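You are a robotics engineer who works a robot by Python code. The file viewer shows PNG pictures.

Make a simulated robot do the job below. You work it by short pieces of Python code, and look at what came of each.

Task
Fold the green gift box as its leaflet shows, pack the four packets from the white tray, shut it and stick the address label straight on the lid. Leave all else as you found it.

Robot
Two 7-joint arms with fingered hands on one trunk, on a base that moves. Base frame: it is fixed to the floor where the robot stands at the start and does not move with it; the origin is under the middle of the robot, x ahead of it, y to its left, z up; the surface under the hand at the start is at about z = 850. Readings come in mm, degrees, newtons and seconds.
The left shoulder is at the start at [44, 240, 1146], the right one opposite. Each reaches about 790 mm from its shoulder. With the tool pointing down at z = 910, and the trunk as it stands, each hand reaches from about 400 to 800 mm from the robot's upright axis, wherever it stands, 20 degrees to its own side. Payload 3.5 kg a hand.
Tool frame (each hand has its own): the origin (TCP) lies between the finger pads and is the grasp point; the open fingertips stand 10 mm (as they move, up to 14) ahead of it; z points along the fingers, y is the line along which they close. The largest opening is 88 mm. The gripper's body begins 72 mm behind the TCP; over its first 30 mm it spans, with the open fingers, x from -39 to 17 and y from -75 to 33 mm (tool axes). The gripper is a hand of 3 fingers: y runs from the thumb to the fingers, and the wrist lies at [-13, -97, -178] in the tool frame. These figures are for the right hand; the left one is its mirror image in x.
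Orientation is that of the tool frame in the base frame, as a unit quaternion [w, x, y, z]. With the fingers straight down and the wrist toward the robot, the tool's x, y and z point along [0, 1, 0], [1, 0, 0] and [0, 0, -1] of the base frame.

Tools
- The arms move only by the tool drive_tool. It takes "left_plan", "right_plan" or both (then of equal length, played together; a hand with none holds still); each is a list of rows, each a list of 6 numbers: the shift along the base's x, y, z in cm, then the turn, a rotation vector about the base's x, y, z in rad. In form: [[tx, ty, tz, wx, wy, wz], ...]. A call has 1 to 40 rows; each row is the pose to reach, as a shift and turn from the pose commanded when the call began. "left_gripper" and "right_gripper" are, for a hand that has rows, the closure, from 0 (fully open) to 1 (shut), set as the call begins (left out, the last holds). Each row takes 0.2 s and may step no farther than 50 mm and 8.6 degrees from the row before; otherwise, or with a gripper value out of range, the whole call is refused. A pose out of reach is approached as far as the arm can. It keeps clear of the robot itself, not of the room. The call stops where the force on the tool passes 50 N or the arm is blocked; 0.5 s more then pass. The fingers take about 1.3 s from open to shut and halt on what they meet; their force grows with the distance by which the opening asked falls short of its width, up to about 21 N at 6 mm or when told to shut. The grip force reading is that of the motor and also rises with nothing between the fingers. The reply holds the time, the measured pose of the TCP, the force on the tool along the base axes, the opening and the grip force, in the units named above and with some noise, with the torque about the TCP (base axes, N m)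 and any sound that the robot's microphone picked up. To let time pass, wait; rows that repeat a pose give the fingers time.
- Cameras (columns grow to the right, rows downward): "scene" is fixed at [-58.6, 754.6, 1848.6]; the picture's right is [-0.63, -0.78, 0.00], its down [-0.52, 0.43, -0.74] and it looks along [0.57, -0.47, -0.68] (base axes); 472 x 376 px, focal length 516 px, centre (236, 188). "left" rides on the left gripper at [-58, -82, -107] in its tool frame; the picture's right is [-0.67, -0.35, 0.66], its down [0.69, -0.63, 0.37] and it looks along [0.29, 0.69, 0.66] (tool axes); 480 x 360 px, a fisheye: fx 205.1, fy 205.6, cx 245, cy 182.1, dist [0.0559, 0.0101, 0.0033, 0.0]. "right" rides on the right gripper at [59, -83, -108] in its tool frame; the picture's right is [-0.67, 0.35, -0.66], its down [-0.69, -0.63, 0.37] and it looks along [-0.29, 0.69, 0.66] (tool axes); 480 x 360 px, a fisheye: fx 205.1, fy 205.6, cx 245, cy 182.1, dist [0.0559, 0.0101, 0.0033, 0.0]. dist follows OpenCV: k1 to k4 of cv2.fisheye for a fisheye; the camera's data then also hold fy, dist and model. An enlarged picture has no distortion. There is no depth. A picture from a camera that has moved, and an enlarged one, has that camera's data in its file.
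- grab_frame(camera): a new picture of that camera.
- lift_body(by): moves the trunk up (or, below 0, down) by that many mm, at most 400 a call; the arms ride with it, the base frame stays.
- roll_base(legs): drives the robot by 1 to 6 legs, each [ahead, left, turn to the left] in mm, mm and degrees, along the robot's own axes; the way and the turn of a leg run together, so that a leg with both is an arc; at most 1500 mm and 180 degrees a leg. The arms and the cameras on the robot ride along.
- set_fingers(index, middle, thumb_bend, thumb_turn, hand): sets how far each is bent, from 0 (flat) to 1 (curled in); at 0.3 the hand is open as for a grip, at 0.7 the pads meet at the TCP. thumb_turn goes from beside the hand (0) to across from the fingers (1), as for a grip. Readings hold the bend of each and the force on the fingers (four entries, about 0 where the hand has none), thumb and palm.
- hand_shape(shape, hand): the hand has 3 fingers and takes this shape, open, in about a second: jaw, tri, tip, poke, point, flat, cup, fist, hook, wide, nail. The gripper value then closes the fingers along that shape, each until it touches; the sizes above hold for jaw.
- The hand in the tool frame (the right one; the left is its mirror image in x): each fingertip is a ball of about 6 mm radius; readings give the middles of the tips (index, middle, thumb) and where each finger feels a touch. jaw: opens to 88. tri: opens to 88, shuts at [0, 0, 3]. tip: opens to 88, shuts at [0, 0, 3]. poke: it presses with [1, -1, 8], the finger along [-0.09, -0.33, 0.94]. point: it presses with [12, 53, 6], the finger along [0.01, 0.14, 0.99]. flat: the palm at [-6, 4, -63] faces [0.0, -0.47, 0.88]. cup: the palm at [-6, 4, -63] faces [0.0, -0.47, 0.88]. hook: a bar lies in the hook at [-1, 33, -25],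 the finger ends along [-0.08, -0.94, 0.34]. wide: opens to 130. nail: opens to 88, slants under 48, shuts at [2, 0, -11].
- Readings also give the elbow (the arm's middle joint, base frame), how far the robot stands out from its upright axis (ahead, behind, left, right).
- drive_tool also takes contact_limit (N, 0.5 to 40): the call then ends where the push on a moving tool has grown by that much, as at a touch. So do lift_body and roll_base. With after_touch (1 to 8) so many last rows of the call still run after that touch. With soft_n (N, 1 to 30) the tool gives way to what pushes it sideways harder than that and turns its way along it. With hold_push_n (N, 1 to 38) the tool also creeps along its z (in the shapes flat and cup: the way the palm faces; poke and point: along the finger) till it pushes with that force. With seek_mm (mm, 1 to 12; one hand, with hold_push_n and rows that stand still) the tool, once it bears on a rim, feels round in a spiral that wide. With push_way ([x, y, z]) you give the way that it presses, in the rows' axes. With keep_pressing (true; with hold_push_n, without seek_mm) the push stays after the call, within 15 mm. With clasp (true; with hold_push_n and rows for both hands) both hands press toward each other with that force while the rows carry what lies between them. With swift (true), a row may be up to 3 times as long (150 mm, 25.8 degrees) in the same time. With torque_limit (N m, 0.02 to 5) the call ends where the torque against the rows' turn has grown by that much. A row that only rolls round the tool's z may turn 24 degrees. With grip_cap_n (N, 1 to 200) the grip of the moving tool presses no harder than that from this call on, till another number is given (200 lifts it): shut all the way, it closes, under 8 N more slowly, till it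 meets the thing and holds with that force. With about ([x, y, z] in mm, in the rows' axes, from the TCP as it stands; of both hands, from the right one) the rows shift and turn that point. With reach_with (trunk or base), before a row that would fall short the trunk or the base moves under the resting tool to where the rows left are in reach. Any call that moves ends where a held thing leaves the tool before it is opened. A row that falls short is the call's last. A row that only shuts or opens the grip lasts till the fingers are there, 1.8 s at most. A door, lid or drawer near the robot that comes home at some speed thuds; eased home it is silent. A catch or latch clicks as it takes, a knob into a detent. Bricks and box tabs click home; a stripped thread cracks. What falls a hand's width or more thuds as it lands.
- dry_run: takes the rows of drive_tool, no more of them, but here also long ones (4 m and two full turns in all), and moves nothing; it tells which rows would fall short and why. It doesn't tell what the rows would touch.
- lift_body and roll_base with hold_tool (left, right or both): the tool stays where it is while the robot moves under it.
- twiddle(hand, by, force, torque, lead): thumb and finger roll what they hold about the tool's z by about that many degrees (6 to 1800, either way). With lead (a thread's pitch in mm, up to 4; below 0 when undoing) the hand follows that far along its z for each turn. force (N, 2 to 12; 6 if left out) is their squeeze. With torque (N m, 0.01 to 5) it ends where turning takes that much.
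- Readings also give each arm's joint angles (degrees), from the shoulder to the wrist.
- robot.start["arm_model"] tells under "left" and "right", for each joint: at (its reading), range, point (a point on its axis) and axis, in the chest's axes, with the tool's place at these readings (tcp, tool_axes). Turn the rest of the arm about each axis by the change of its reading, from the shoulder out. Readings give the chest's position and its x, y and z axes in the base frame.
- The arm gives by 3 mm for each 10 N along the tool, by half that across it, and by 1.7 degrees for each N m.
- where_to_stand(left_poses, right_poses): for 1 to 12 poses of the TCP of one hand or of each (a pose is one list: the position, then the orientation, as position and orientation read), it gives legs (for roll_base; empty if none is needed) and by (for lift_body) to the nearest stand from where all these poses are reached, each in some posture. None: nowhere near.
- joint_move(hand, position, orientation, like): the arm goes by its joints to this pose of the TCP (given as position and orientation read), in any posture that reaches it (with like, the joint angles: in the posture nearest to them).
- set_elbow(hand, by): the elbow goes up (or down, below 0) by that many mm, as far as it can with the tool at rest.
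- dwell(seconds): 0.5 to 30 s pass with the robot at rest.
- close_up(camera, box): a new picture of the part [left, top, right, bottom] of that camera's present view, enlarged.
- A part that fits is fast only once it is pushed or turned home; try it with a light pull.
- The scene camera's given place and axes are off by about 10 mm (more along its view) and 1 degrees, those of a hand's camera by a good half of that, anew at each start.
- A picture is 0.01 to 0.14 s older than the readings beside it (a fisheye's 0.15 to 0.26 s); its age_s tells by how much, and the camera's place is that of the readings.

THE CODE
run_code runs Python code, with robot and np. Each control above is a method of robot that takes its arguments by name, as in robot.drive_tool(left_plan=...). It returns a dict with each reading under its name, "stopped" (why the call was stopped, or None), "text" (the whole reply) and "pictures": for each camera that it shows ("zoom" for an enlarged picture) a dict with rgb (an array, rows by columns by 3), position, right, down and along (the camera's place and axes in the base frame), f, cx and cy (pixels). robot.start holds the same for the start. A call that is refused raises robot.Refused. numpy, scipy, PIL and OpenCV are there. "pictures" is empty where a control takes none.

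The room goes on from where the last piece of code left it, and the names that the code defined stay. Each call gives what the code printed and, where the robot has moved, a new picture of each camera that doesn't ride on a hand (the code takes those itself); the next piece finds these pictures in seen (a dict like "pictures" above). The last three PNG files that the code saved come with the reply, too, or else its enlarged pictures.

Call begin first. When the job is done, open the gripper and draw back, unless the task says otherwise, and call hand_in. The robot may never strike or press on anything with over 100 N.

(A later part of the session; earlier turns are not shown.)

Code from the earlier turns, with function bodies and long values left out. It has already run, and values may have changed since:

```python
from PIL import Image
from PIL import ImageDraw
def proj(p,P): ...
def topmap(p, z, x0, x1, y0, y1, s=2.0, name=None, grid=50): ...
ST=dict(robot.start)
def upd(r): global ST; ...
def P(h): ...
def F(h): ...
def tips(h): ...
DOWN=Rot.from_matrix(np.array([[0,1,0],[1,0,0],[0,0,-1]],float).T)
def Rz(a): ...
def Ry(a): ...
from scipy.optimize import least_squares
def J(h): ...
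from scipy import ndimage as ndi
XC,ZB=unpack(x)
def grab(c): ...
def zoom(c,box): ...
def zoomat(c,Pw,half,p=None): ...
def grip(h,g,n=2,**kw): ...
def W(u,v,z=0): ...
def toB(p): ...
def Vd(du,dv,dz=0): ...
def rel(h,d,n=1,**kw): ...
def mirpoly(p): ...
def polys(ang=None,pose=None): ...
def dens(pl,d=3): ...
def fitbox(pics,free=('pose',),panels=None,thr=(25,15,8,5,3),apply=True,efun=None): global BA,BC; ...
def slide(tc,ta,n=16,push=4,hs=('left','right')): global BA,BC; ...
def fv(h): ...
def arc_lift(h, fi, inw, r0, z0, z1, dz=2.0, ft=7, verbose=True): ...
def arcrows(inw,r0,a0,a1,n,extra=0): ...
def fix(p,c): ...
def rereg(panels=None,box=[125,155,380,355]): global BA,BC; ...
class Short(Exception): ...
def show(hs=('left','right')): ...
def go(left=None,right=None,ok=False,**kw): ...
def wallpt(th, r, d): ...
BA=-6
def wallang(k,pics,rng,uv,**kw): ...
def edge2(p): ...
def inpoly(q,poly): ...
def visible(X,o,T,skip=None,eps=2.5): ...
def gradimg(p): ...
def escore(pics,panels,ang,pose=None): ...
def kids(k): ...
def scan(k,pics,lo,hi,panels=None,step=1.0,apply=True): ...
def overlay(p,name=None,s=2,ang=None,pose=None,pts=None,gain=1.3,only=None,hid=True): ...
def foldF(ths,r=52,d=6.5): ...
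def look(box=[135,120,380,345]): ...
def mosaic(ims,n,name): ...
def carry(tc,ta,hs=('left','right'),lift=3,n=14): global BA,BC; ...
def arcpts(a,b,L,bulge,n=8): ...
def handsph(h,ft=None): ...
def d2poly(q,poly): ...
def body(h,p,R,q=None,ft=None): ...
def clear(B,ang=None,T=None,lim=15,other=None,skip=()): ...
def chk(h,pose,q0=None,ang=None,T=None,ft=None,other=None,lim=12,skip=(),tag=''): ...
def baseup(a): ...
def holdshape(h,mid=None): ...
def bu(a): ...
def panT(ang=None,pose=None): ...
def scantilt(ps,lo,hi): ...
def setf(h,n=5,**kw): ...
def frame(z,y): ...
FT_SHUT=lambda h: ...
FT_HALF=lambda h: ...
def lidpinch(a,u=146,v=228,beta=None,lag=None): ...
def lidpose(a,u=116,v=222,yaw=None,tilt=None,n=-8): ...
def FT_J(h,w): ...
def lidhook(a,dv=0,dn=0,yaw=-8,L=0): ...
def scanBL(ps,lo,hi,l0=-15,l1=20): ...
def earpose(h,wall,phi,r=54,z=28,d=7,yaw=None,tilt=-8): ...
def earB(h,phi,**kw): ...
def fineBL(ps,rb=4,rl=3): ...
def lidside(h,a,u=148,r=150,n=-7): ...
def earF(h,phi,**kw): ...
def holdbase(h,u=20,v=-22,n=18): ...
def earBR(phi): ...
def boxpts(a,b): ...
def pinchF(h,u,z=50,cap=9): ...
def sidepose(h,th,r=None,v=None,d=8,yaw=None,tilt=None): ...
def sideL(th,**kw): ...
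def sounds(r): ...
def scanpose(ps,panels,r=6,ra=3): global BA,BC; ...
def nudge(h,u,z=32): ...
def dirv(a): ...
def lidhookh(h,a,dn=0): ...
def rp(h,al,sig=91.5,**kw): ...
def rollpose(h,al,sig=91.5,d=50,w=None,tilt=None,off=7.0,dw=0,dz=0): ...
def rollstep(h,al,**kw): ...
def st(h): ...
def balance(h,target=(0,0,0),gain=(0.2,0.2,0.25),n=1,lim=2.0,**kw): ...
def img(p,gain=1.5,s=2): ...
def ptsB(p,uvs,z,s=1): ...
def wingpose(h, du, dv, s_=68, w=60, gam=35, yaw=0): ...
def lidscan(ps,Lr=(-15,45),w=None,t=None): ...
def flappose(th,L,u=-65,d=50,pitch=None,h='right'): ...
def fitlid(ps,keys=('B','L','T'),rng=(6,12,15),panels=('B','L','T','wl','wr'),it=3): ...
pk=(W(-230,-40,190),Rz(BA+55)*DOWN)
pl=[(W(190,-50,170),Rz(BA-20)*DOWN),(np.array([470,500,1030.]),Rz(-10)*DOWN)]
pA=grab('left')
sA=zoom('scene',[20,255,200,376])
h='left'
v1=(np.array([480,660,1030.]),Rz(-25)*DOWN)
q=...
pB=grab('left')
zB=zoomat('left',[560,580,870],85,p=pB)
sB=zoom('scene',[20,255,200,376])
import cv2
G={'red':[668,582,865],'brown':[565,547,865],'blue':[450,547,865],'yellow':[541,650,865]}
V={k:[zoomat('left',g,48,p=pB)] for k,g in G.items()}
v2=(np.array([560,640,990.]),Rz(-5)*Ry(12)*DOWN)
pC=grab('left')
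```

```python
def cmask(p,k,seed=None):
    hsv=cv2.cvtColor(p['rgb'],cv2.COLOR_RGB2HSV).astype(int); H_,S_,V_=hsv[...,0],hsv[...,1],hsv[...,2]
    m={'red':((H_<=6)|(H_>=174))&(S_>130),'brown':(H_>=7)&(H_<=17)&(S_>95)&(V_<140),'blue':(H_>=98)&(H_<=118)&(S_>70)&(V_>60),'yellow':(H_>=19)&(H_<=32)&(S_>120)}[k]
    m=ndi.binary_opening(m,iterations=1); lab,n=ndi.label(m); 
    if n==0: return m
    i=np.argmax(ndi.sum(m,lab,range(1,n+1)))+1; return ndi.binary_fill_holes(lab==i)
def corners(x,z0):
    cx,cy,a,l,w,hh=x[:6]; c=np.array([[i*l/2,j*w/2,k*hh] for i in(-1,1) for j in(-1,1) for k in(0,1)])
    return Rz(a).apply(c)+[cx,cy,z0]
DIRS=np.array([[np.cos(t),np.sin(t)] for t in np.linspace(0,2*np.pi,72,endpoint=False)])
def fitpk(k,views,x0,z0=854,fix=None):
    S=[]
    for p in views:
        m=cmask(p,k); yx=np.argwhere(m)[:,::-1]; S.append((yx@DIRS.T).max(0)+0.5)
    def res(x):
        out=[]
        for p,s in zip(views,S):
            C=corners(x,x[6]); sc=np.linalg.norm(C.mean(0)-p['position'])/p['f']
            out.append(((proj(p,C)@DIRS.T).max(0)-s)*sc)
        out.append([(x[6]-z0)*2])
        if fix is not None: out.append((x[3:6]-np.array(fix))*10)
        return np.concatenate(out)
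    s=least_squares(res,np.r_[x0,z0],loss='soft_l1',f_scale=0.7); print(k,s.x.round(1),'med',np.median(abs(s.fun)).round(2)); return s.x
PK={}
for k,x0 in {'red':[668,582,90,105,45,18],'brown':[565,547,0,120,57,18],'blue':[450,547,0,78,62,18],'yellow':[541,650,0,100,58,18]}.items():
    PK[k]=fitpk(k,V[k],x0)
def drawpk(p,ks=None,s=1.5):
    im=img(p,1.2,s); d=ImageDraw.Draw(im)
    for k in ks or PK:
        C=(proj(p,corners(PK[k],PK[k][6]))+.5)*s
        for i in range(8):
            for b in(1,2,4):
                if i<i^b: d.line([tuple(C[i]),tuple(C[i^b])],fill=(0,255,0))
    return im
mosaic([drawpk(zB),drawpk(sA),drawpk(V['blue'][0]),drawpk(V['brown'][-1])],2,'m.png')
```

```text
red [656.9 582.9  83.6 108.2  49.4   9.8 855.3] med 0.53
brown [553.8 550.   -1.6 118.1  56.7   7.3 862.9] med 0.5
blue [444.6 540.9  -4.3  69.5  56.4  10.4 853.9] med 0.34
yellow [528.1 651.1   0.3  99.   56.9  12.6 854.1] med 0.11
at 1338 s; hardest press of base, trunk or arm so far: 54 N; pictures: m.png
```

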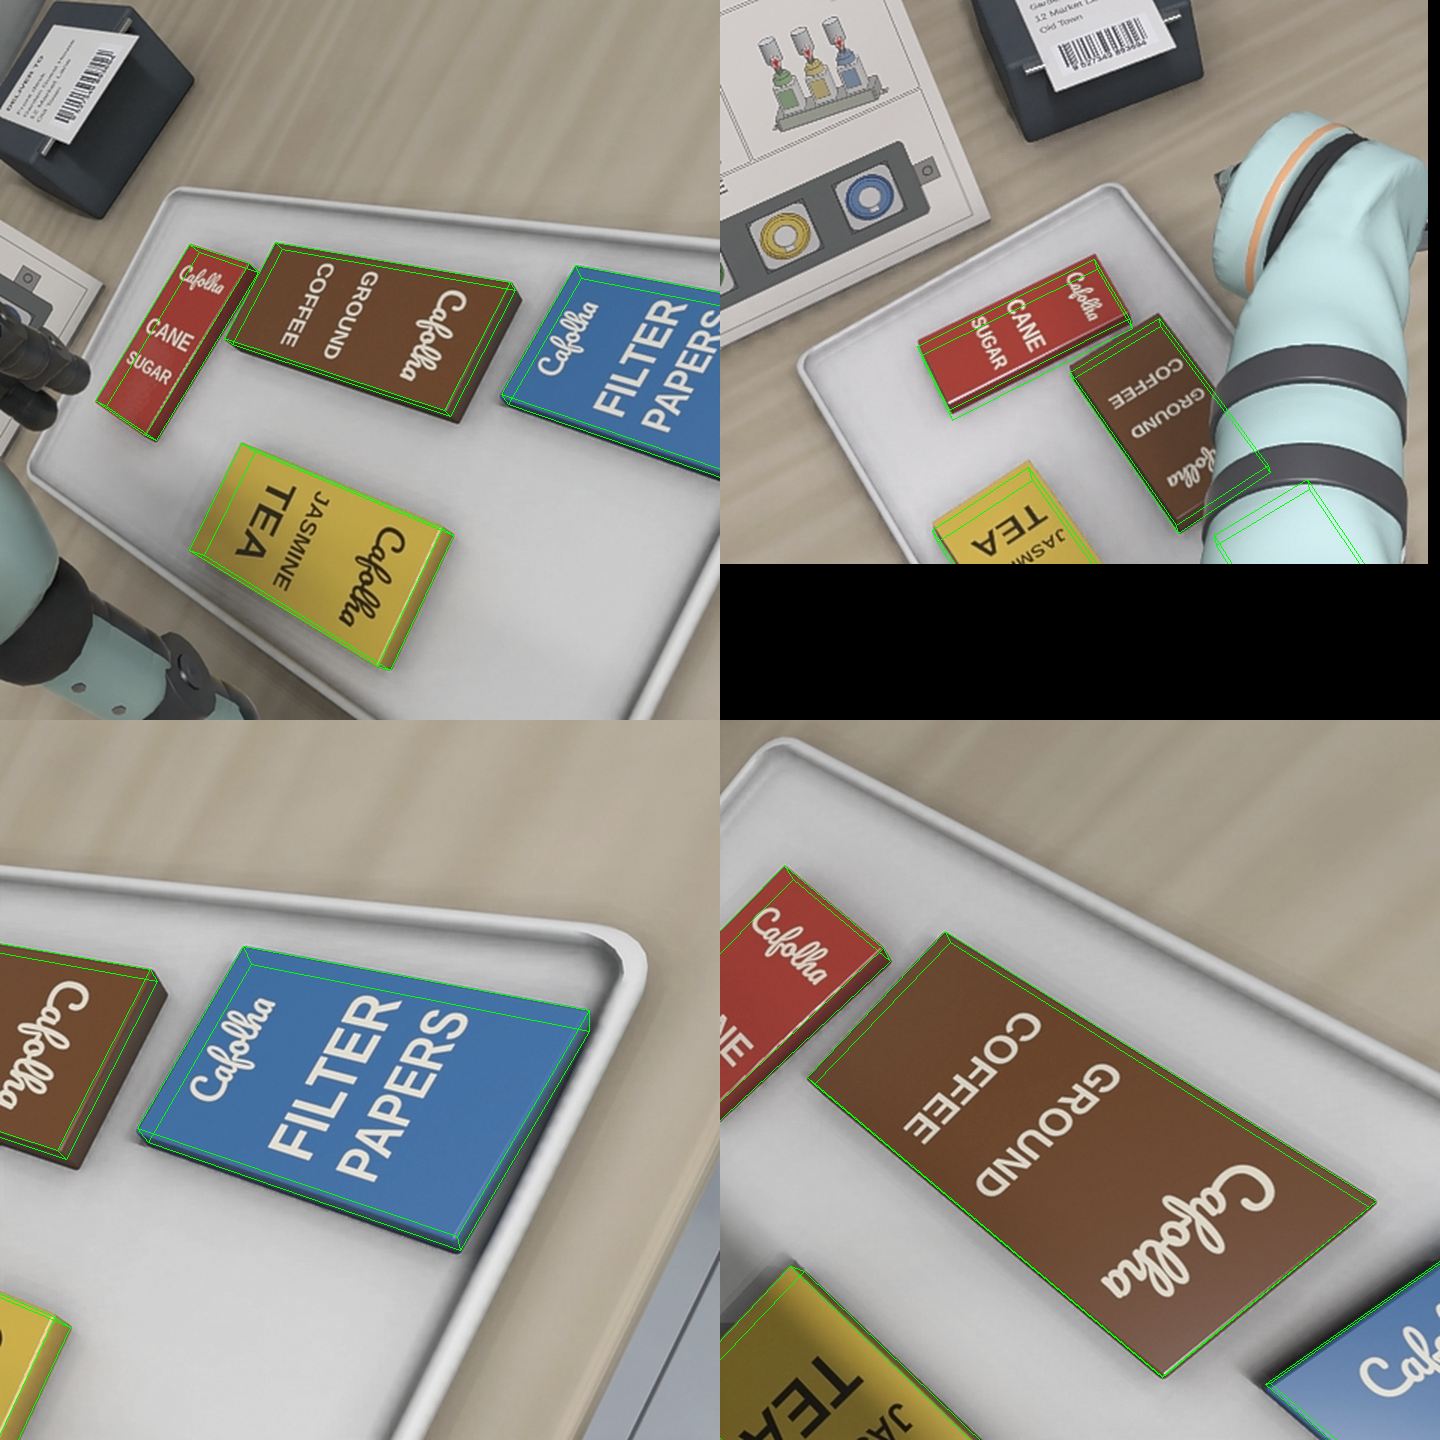

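```python
def cmask(p,k,seed=None):
    hsv=cv2.cvtColor(p['rgb'],cv2.COLOR_RGB2HSV).astype(int); H_,S_,V_=hsv[...,0],hsv[...,1],hsv[...,2]
    m={'red':((H_<=5)|(H_>=172))&(S_>120),'brown':(H_>=7)&(H_<=19)&(S_>60)&(V_<135),'blue':(H_>=98)&(H_<=120)&(S_>55)&(V_>30),'yellow':(H_>=19)&(H_<=32)&(S_>120)}[k]
    m=ndi.binary_opening(m,iterations=2); lab,n=ndi.label(m); 
    if n==0: return m
    i=np.argmax(ndi.sum(m,lab,range(1,n+1)))+1; return ndi.binary_fill_holes(lab==i)
for k in PK: PK[k]=fitpk(k,[V[k][0],V[k][-1]],PK[k][:6])
mosaic([drawpk(zB),drawpk(V['red'][-1]),drawpk(V['blue'][0]),drawpk(V['brown'][0])],2,'m.png')
```

```text
red [656.7 583.2  83.6 108.7  48.4  10.9 854.2] med 0.12
brown [554.1 550.   -1.4 118.5  57.2  14.7 854.1] med 0.14
blue [444.6 541.2  -4.1  70.   56.9  10.8 853.7] med 0.28
yellow [528.1 651.1   0.3  99.   56.9  12.6 854.1] med 0.11
at 1338 s; hardest press of base, trunk or arm so far: 54 N; pictures: m.png
```

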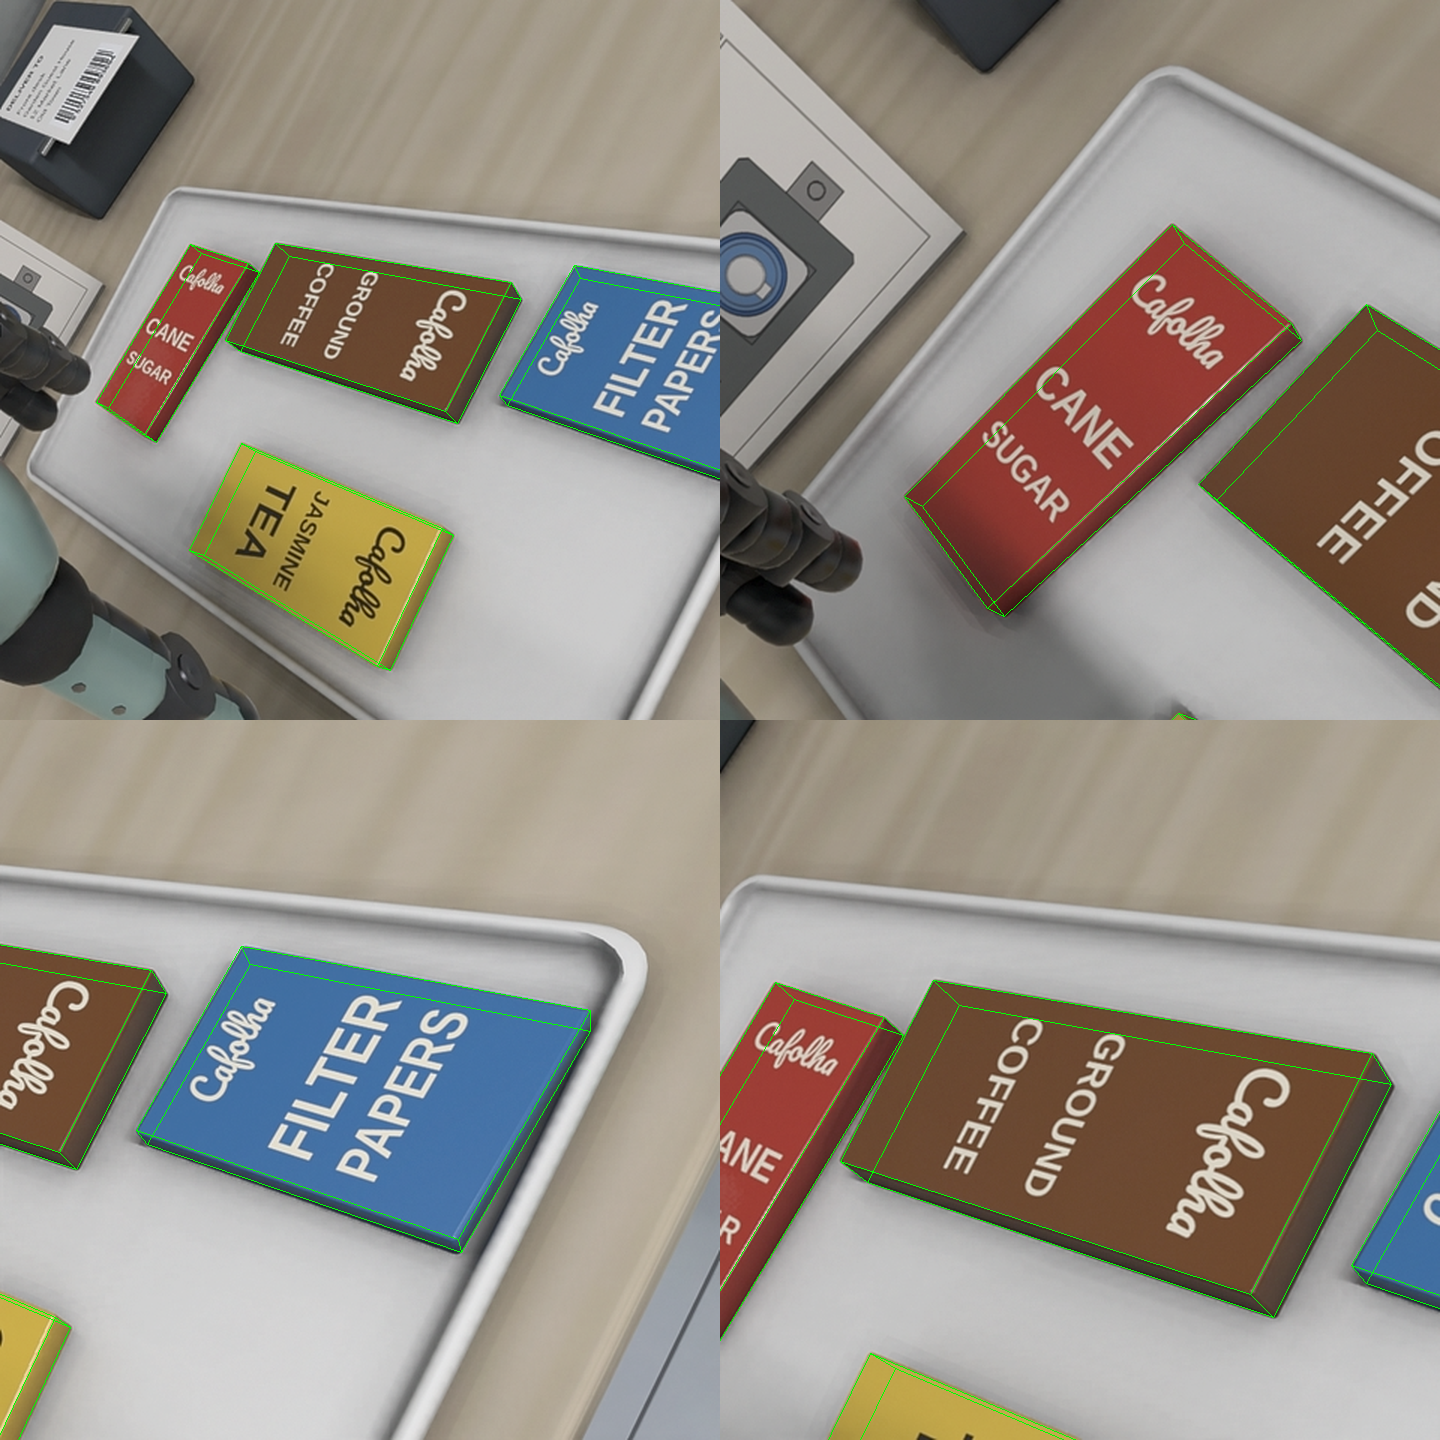

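```python
ims=[]
for z in (862,868):
    a=np.array(topmap(pB,z,385,745,470,720,s=2.4,grid=0)).astype(float); b=np.array(topmap(pC,z,385,745,470,720,s=2.4,grid=0)).astype(float)
    ims.append(Image.fromarray(np.dstack([a[...,1],b[...,1],b[...,1]]).astype(np.uint8)))
ims.append(topmap(pC,864,385,745,470,720,s=2.4,grid=20))
mosaic(ims,3,'m.png')
```

```text
at 1338 s; hardest press of base, trunk or arm so far: 54 N; pictures: m.png
```

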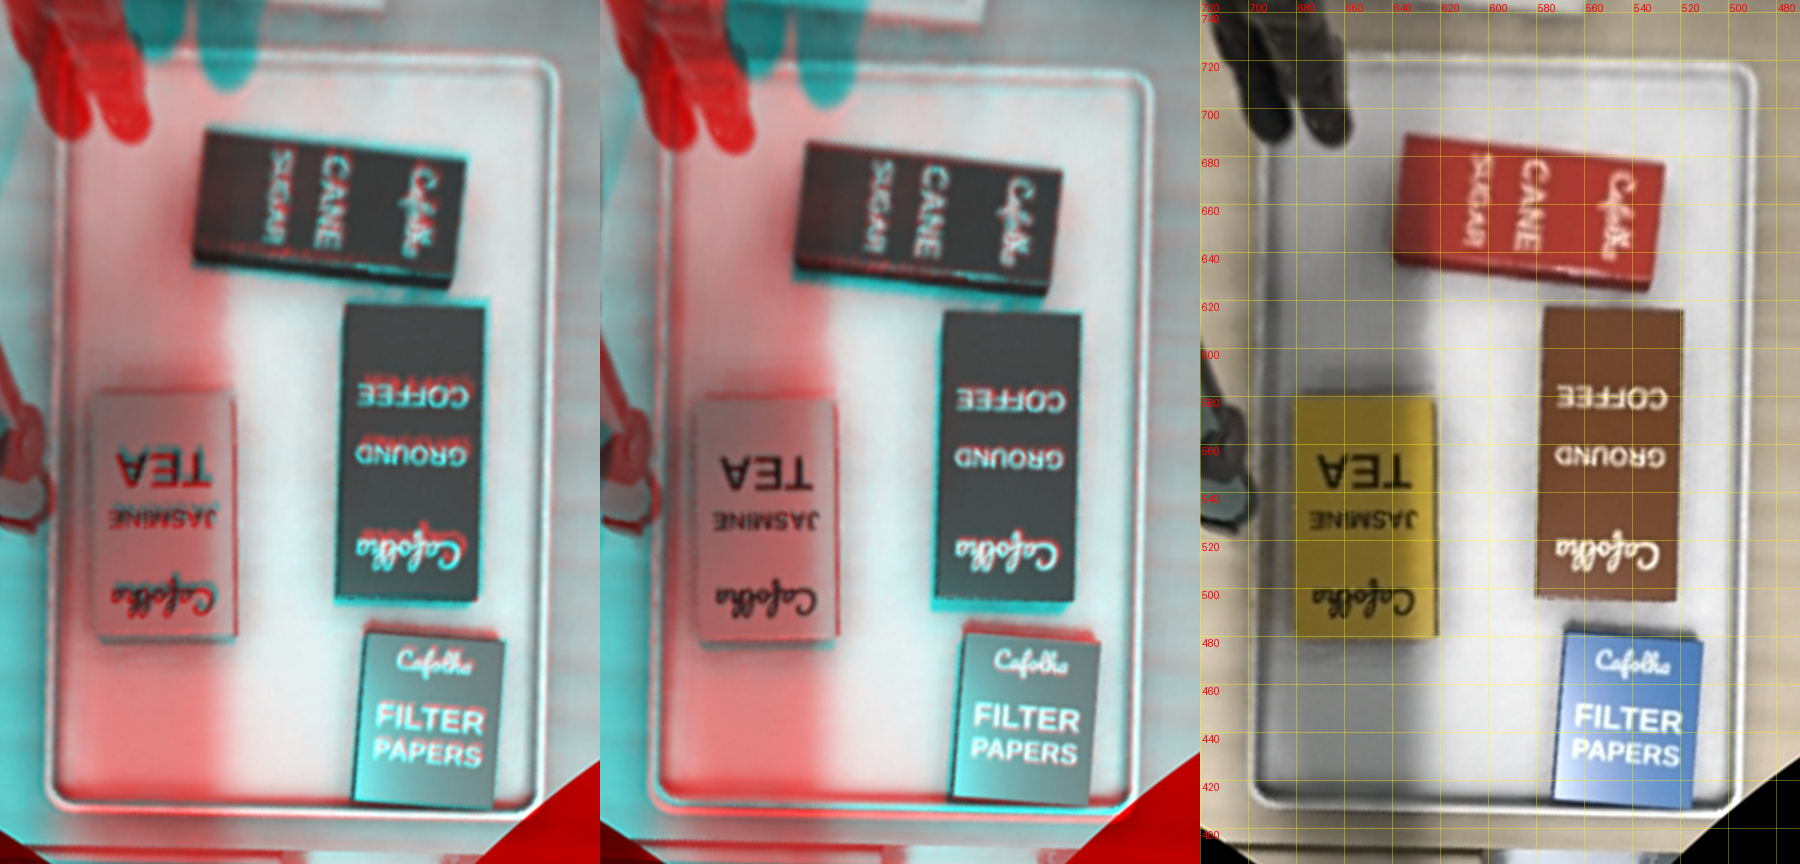

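```python
go(left=[(np.array([450,480,1000.]),Rz(-60)*DOWN)],right=[(np.array([380,-170,1050.]),Rz(45)*DOWN)])
r=upd(robot.roll_base(legs=[[62,80,0]])); sounds(r)
print(ST['robot x, y, heading'],ST['stands out'],ST['chest position']); show(['left','right'])
upd(robot.dwell(seconds=0.5))
pD=grab('left'); zD=zoomat('left',[500,560,860],90,p=pD)
mosaic([drawpk(pD,s=2),drawpk(zD)],2,'m.png')
```

```text
left p [ 448.6  479.6 1000.5] tip [258.9   7.8 145. ] F [-0.7 -0.  -0.1] w 79.0 ff [0.0, 0.0, 0.1, 0.0, 0.0, 0.0] j [69, 87, -57, 97, 137, -68, -21] elb [142, 678, 1184]
right p [ 381.1 -171.1 1051.7] tip [-314.4  -81.8  195. ] F [-0.   0.4  1. ] w 62.1 ff [0.1, 0.1, 0.1, 0.0, 0.0, 0.0] j [78, 108, -66, 115, 137, -59, -8] elb [48, -353, 1244]
[-1.6, 249.4, -0.4] [559.0, 248.0, 575.0, 594.0] [16.9, 252.1, 1145.0]
left p [513.  560.7 999.8] tip [337.3  75.6 144.3] F [0.3 0.5 0.5] w 79.0 ff [0.0, 0.0, 0.0, 0.1, 0.1, 0.0] j [69, 87, -57, 97, 138, -68, -21] elb [208, 760, 1185]
right p [ 443.6  -90.7 1051.6] tip [-236.7  -16.   194.9] F [-0.3 -0.2  0.2] w 62.1 ff [0.0, 0.0, 0.0, 0.1, 0.1, 0.0] j [78, 108, -66, 115, 137, -59, -8] elb [108, -270, 1241]
at 1343 s; hardest press of base, trunk or arm so far: 54 N; pictures: scene, m.png
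```

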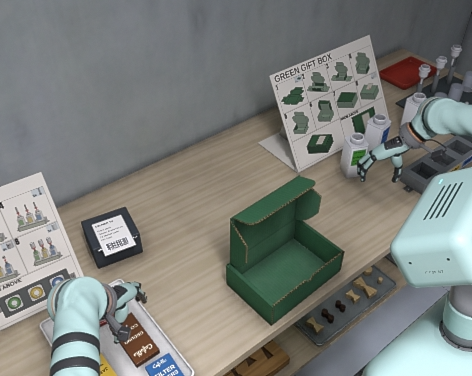

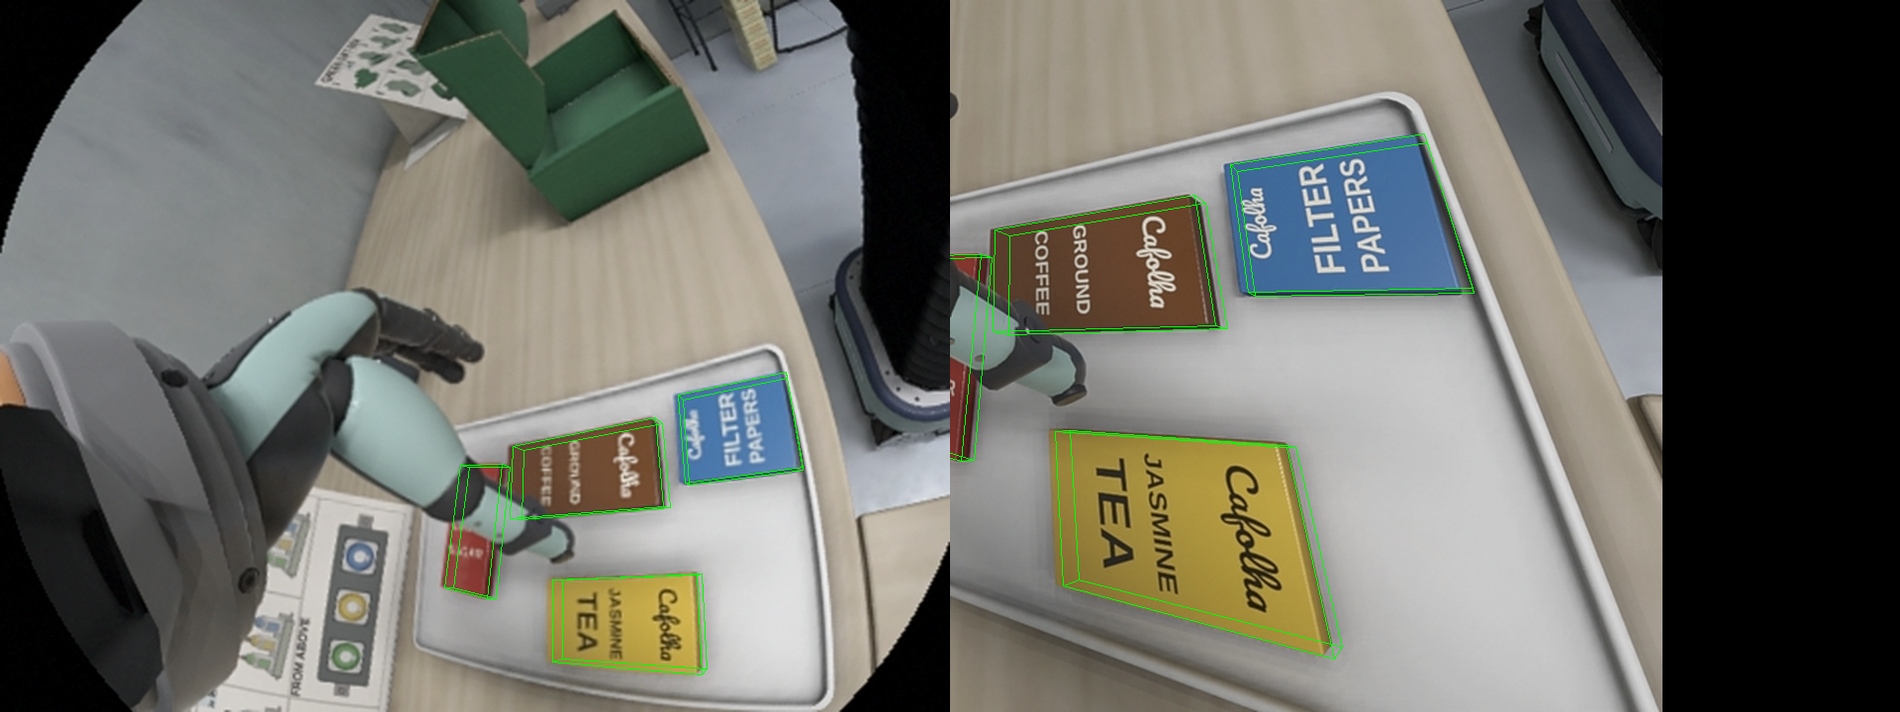

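```python
def repk(k,views):
    x=PK[k].copy(); S=[]
    for p in views:
        m=cmask(p,k); yx=np.argwhere(m)[:,::-1]; S.append((yx@DIRS.T).max(0)+0.5)
    def res(y):
        out=[]
        for p,s in zip(views,S):
            C=corners(np.r_[y,x[3:6]],x[6]); sc=np.linalg.norm(C.mean(0)-p['position'])/p['f']
            out.append(((proj(p,C)@DIRS.T).max(0)-s)*sc)
        return np.concatenate(out)
    s=least_squares(res,x[:3],loss='cauchy',f_scale=1.0); print(k,s.x.round(1),'shift',(s.x-x[:3]).round(1),'med',np.median(abs(s.fun)).round(2)); PK[k][:3]=s.x
    return s.x-x[:3]
d=[repk(k,[zD]) for k in('blue','yellow','brown')]
PK['red'][:2]+=np.mean(d,0)[:2]
ps=[zoomat('left',W(0,0,80),70),grab('right')]
scanpose(ps,['F','B','base','Sr','Sl','Ir','Il','L','wl','wr','T'],r=4,ra=1.5)
rereg_old=rereg
h='left'
def pickpose(k,z,yaw=None,dy=0):
    x=PK[k]; yaw=(x[2]-90) if yaw is None else yaw; R=Rz(yaw)*DOWN
    return (np.array([x[0],x[1],z])+R.apply([-1,dy,0]),R)
def placepose(u,v,z): return (W(u,v,z)+ (Rz(BA)*DOWN).apply([-1,0,0]),Rz(BA)*DOWN)
q=J(h)
seq=[pickpose('brown',940),pickpose('brown',865),pickpose('brown',960),(W(210,-45,125),Rz(-25)*DOWN),placepose(36,-35,125),placepose(36,10,100),placepose(36,10,60),placepose(36,10,11),placepose(-62,10,11)]
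for i,po in enumerate(seq): q,B=chk(h,po,q,ft=FT_J(h,68),lim=20,tag=str(i),skip=('tray',))
mosaic([overlay(ps[0],s=1.5),overlay(ps[1])],2,'m.png')
```

```text
blue [447.5 540.5  -4.2] shift [ 2.9 -0.7 -0.1] med 0.33
yellow [531.3 651.    0.3] shift [ 3.2 -0.1  0. ] med 0.28
brown [557.5 548.8  -1.2] shift [ 3.4 -1.1  0.2] med 0.48
pose [475.5  173.88   1.86]
0 left [72, 65, -59, 67, 151, -95, -50] e0 elb [289, 700, 1129] 
1 left [65, 60, -59, 63, 146, -89, -58] e0 elb [291, 690, 1091] indextip/table:4 middletip/table:4 thumbtip/table:6 middle/table:13 index/table:14 thumb/table:15
2 left [73, 66, -59, 67, 152, -97, -48] e0 elb [289, 700, 1138] 
3 left [85, 74, -72, 137, 80, -77, 88] e0 elb [274, 712, 1189] 
4 left [104, 30, -82, 112, 96, -110, 143] e0 elb [377, 499, 1203] 
5 left [98, 29, -81, 104, 88, -106, 133] e0 elb [379, 503, 1170] middle/L:9 index/L:15
6 left [93, 28, -83, 102, 81, -104, 133] e0 elb [379, 501, 1143] middle/L:9 middle/B:11 index/L:15 index/B:16
7 left [88, 25, -86, 99, 74, -100, 133] e0 elb [376, 498, 1110] indextip/base:2 middletip/base:2 thumbtip/base:3 indextip/table:4 middletip/table:4 thumbtip/table:5 middle/B:8 index/base:11 middle/base:11
8 left [92, 7, -84, 78, 75, -99, 129] e0 elb [363, 400, 1102] indextip/base:2 middletip/base:2 thumbtip/base:3 indextip/table:4 middletip/table:4 thumbtip/table:5 middle/B:8 index/base:11 middle/base:11
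at 1343 s; hardest press of base, trunk or arm so far: 54 N; pictures: m.png
```

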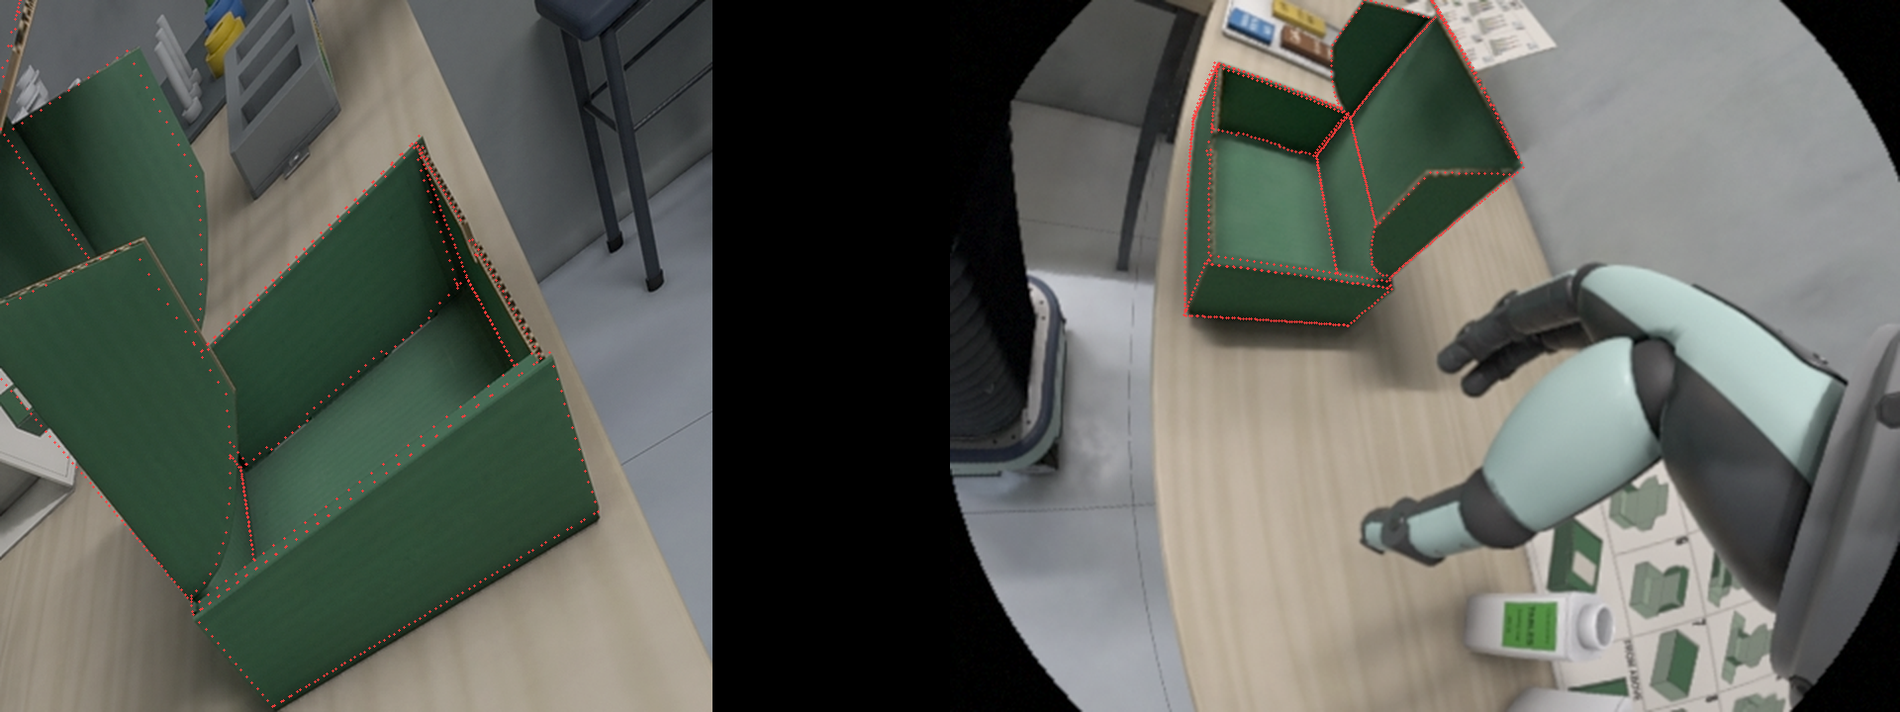

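```python
h='left'
def pick(k,w=74,dy=0,yaw=None,zg=865.0,via=[]):
    go(left=via+[pickpose(k,930,yaw,dy)],left_gripper=1-w/88,quiet=True)
    go(left=[pickpose(k,885,yaw,dy)],step=12,quiet=True,hold=1)
    tgt=pickpose(k,885,yaw,dy); e=tgt[0]-P(h); print('err',e.round(1),ST['left_grip_width'],[t.round(1) for t in tips(h)])
    r=go(left=[(np.r_[tgt[0][:2],zg],tgt[1])],step=2.5,contact_limit=2.5,quiet=True); print(r['stopped'],P(h).round(1),F(h).round(1),ST['left_finger forces'])
    return r
def lift():
    grip(h,1,n=5,grip_cap_n=10); print('w',ST['left_grip_width'],ST['left_finger forces'],F(h).round(1),[t.round(1) for t in tips(h)])
    rel(h,(0,0,16),3); go(left=[(np.r_[P(h)[:2],935],None)],step=15,quiet=True)
    upd(robot.dwell(seconds=1.5)); print('w',ST['left_grip_width'],'F',ST['left_mean force'])
upd(robot.dwell(seconds=1.5)); print(ST['left_mean force'])
pick('brown',w=76)
p=grab('left'); mosaic([drawpk(p,s=2)],1,'m.png')
```

```text
[0.07, 0.21, 0.09]
err [-0.1  0.1  1.2] 76.8 [array([550.7, 504.9, 880.4]), array([564.5, 504.2, 881.9]), array([557.2, 593.7, 881.2])]
None [556.6 548.4 865.7] [ 0.1 -0.3  0.4] [0.0, 0.0, 0.0, 0.0, 0.0, 0.0]
at 1349 s; hardest press of base, trunk or arm so far: 54 N; pictures: scene, m.png
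```

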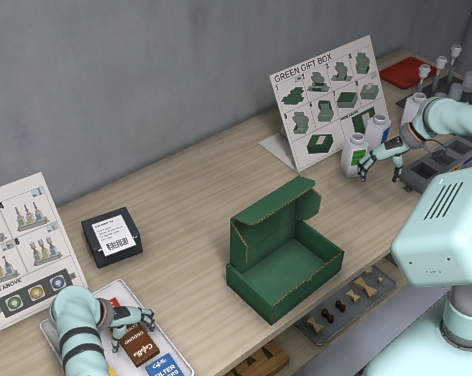

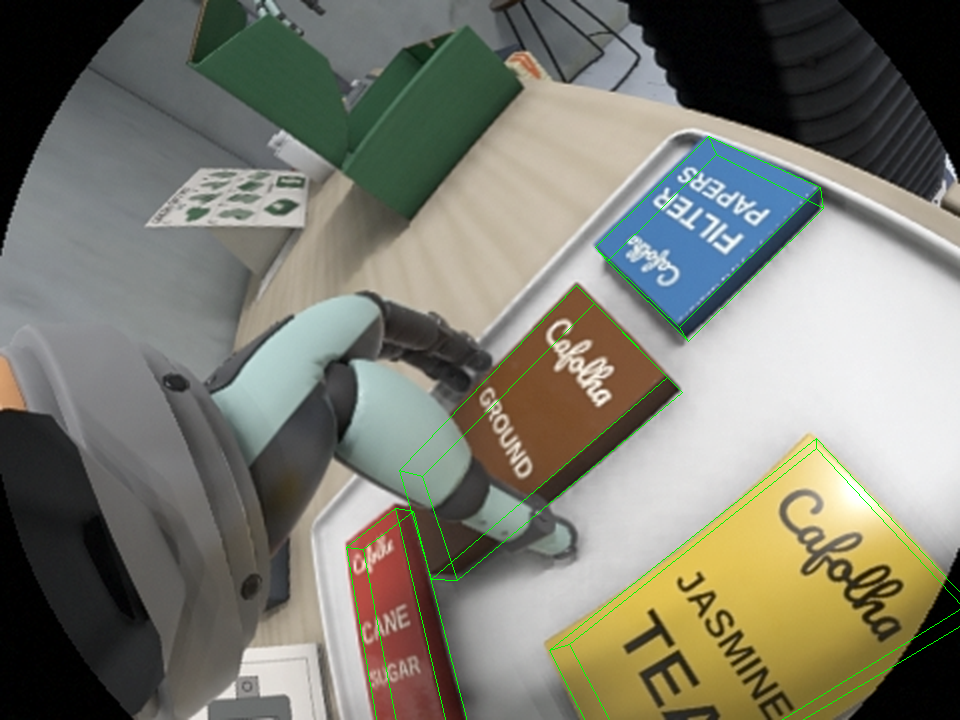

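```python
lift()
p=grab('left'); mosaic([drawpk(p,s=2),img(zoomat('scene',P(h),40),1.1)],2,'m.png')
```

```text
w 54.8 [6.4, 3.2, 0.0, 0.1, 9.3, 0.0] [-0.6  0.   1.5] [array([551.2, 520. , 861.3]), array([565.7, 518.4, 862.9]), array([558.7, 583.7, 862.7])]
w 54.8 F [0.02, 0.18, -0.85]
at 1355 s; hardest press of base, trunk or arm so far: 54 N; pictures: scene, m.png
```

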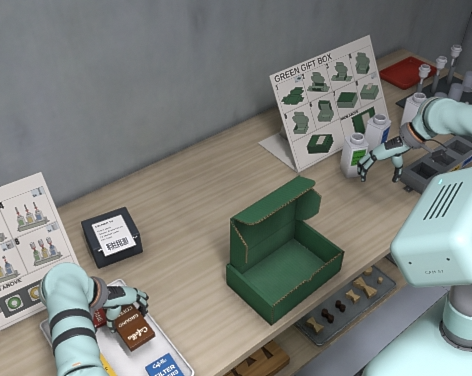

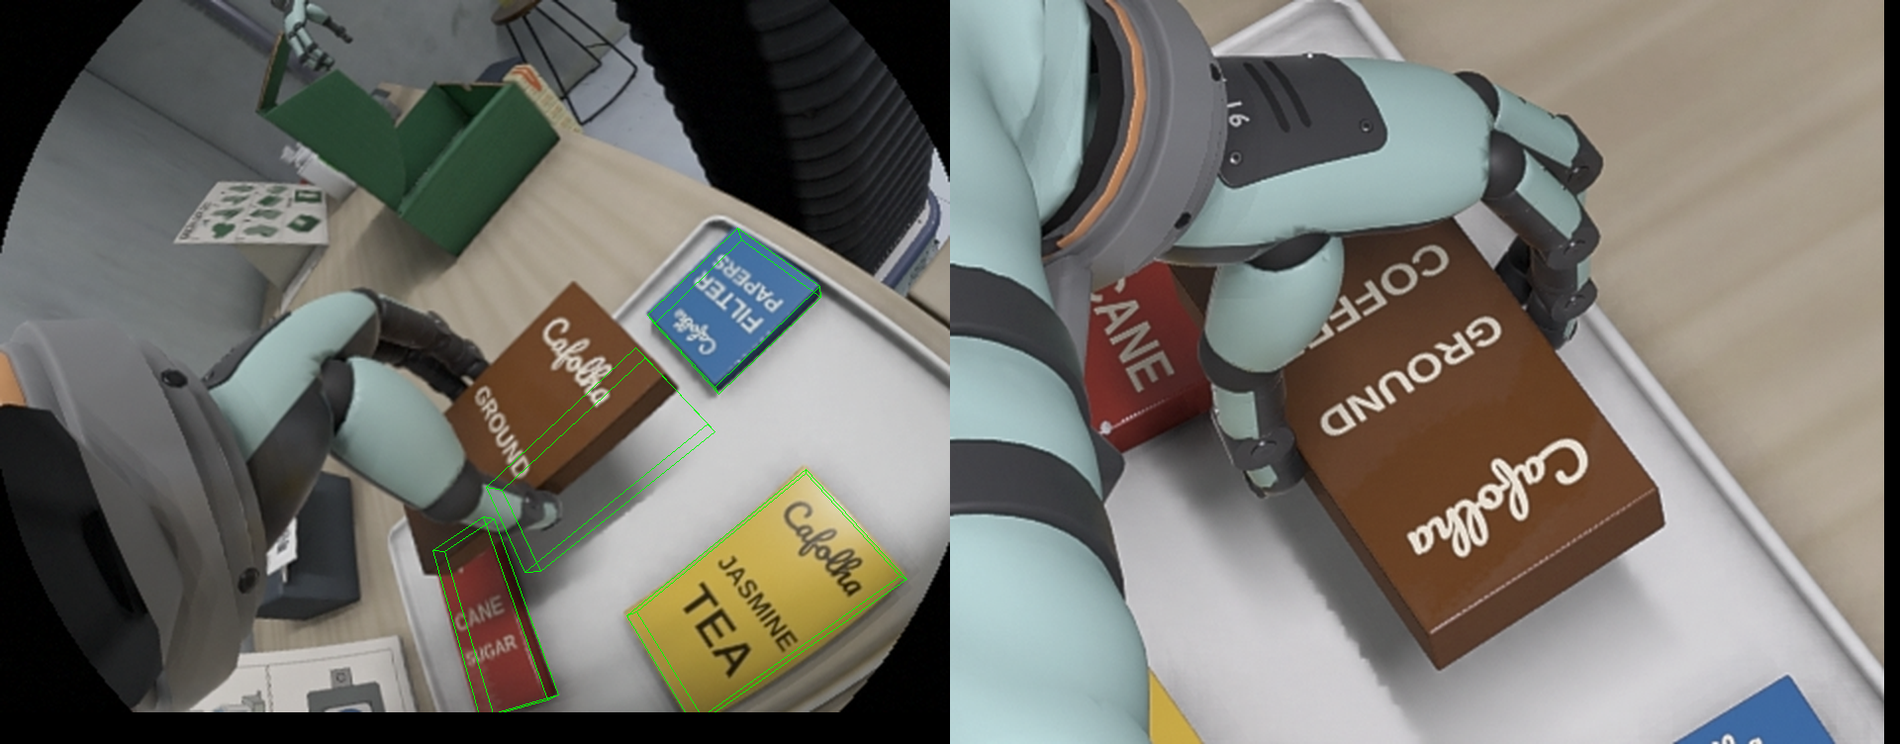

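```python
def carryin(u,v=8):
    way=[(W(270,-20,118),Rz(-45)*DOWN),(W(190,-52,112),Rz(-20)*DOWN),(W(100,-58,112),Rz(-5)*DOWN),placepose(min(u,36),-50,112),placepose(u,v,105)]
    q=J(h)
    for po in way: q,B=chk(h,po,q,ft=FT_J(h,57),lim=12)
    go(left=way,step=22,astep=6)
def lower(u,v,zb,w=68):
    go(left=[placepose(u,v,zb+24)],step=10,quiet=True,hold=1)
    r=go(left=[placepose(u,v,zb+5)],step=2,contact_limit=1.5,quiet=True); print(r['stopped'],toB(P(h)).round(1),F(h).round(1))
def letgo(w=68):
    grip(h,1-w/88,n=3); st(h)
    r=go(left=[(np.r_[P(h)[:2],ZB+105],None)],step=12,quiet=True)
carryin(36)
ps=look([190,150,370,335])
mosaic([overlay(ps[0]),overlay(ps[1]),overlay(ps[2])],2,'m.png')
```

```text
left [75, 85, -66, 127, 95, -54, 34] e0 elb [218, 750, 1188] 
 left [84, 67, -72, 138, 78, -86, 102] e0 elb [297, 691, 1173] 
 left [96, 43, -79, 128, 89, -109, 138] e0 elb [365, 574, 1182] 
 left [102, 29, -82, 115, 95, -113, 147] e0 elb [378, 496, 1190] 
 left [96, 29, -78, 104, 88, -109, 133] e0 elb [379, 505, 1164] 
left p [480.8 209.9 958.2] tip [ 31.1  35.3 101.3] F [ 0.1 -0.6 -1.1] w 54.8 ff [6.1, 3.1, 0.0, 0.0, 9.2, 0.1] j [99, 30, -81, 105, 89, -106, 134] elb [379, 507, 1179]
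at 1361 s; hardest press of base, trunk or arm so far: 54 N; pictures: scene, m.png
```

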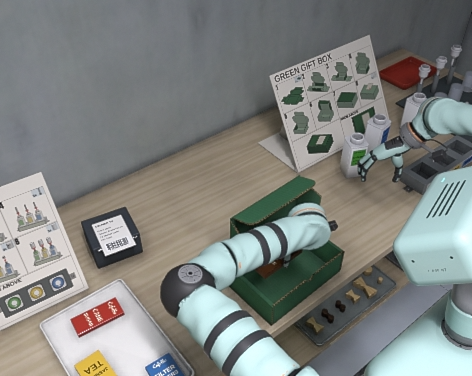

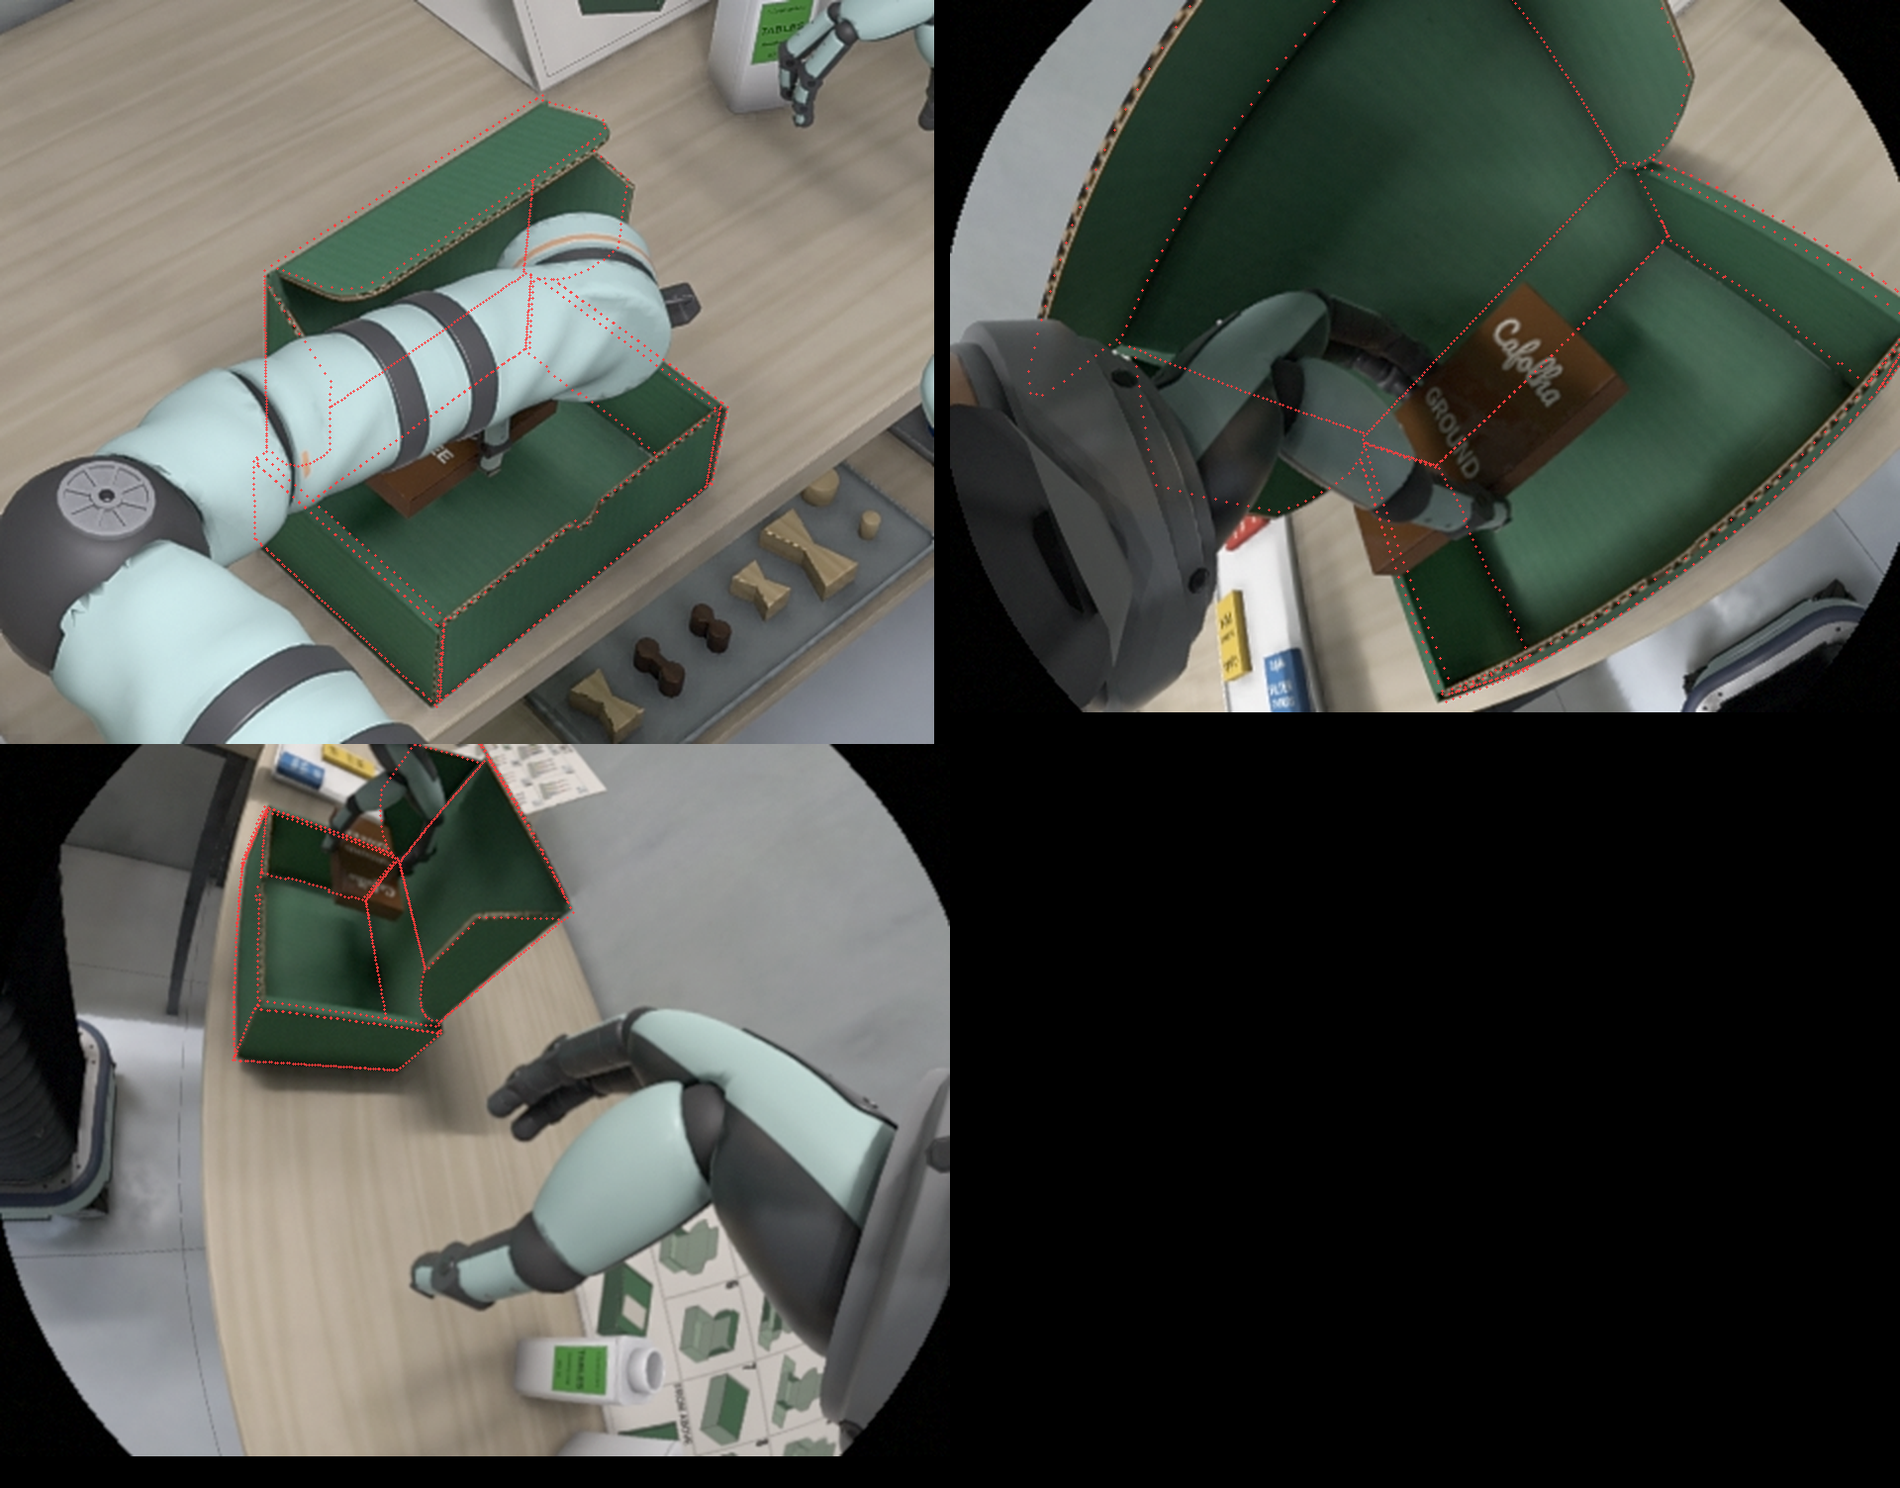

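```python
lower(35,8,0); letgo()
def goout():
    go(left=[placepose(36,-50,112),(W(100,-58,112),Rz(-5)*DOWN),(W(190,-52,112),Rz(-20)*DOWN),(W(270,-20,118),Rz(-45)*DOWN)],step=28,quiet=True)
goout()
ps=look([190,150,370,335])
mosaic([overlay(ps[0]),overlay(ps[2])],2,'m.png')
```

```text
stopped in row 9 (left hand): the force on the tool changed by as much as was asked; the commanded pose now lies on the row's line, as far along as the tool got [32.5  7.  11.5] [ 0.1 -0.3 -0.1]
68.4 [41.9 47.2  9.2] [ 33.4 -34.1   8.6] [-0.2 -0.2  0.5] [0.0, 0.0, 0.0, 0.1, 0.0, 0.0] 0.0
at 1374 s; hardest press of base, trunk or arm so far: 54 N; pictures: scene, m.png
```

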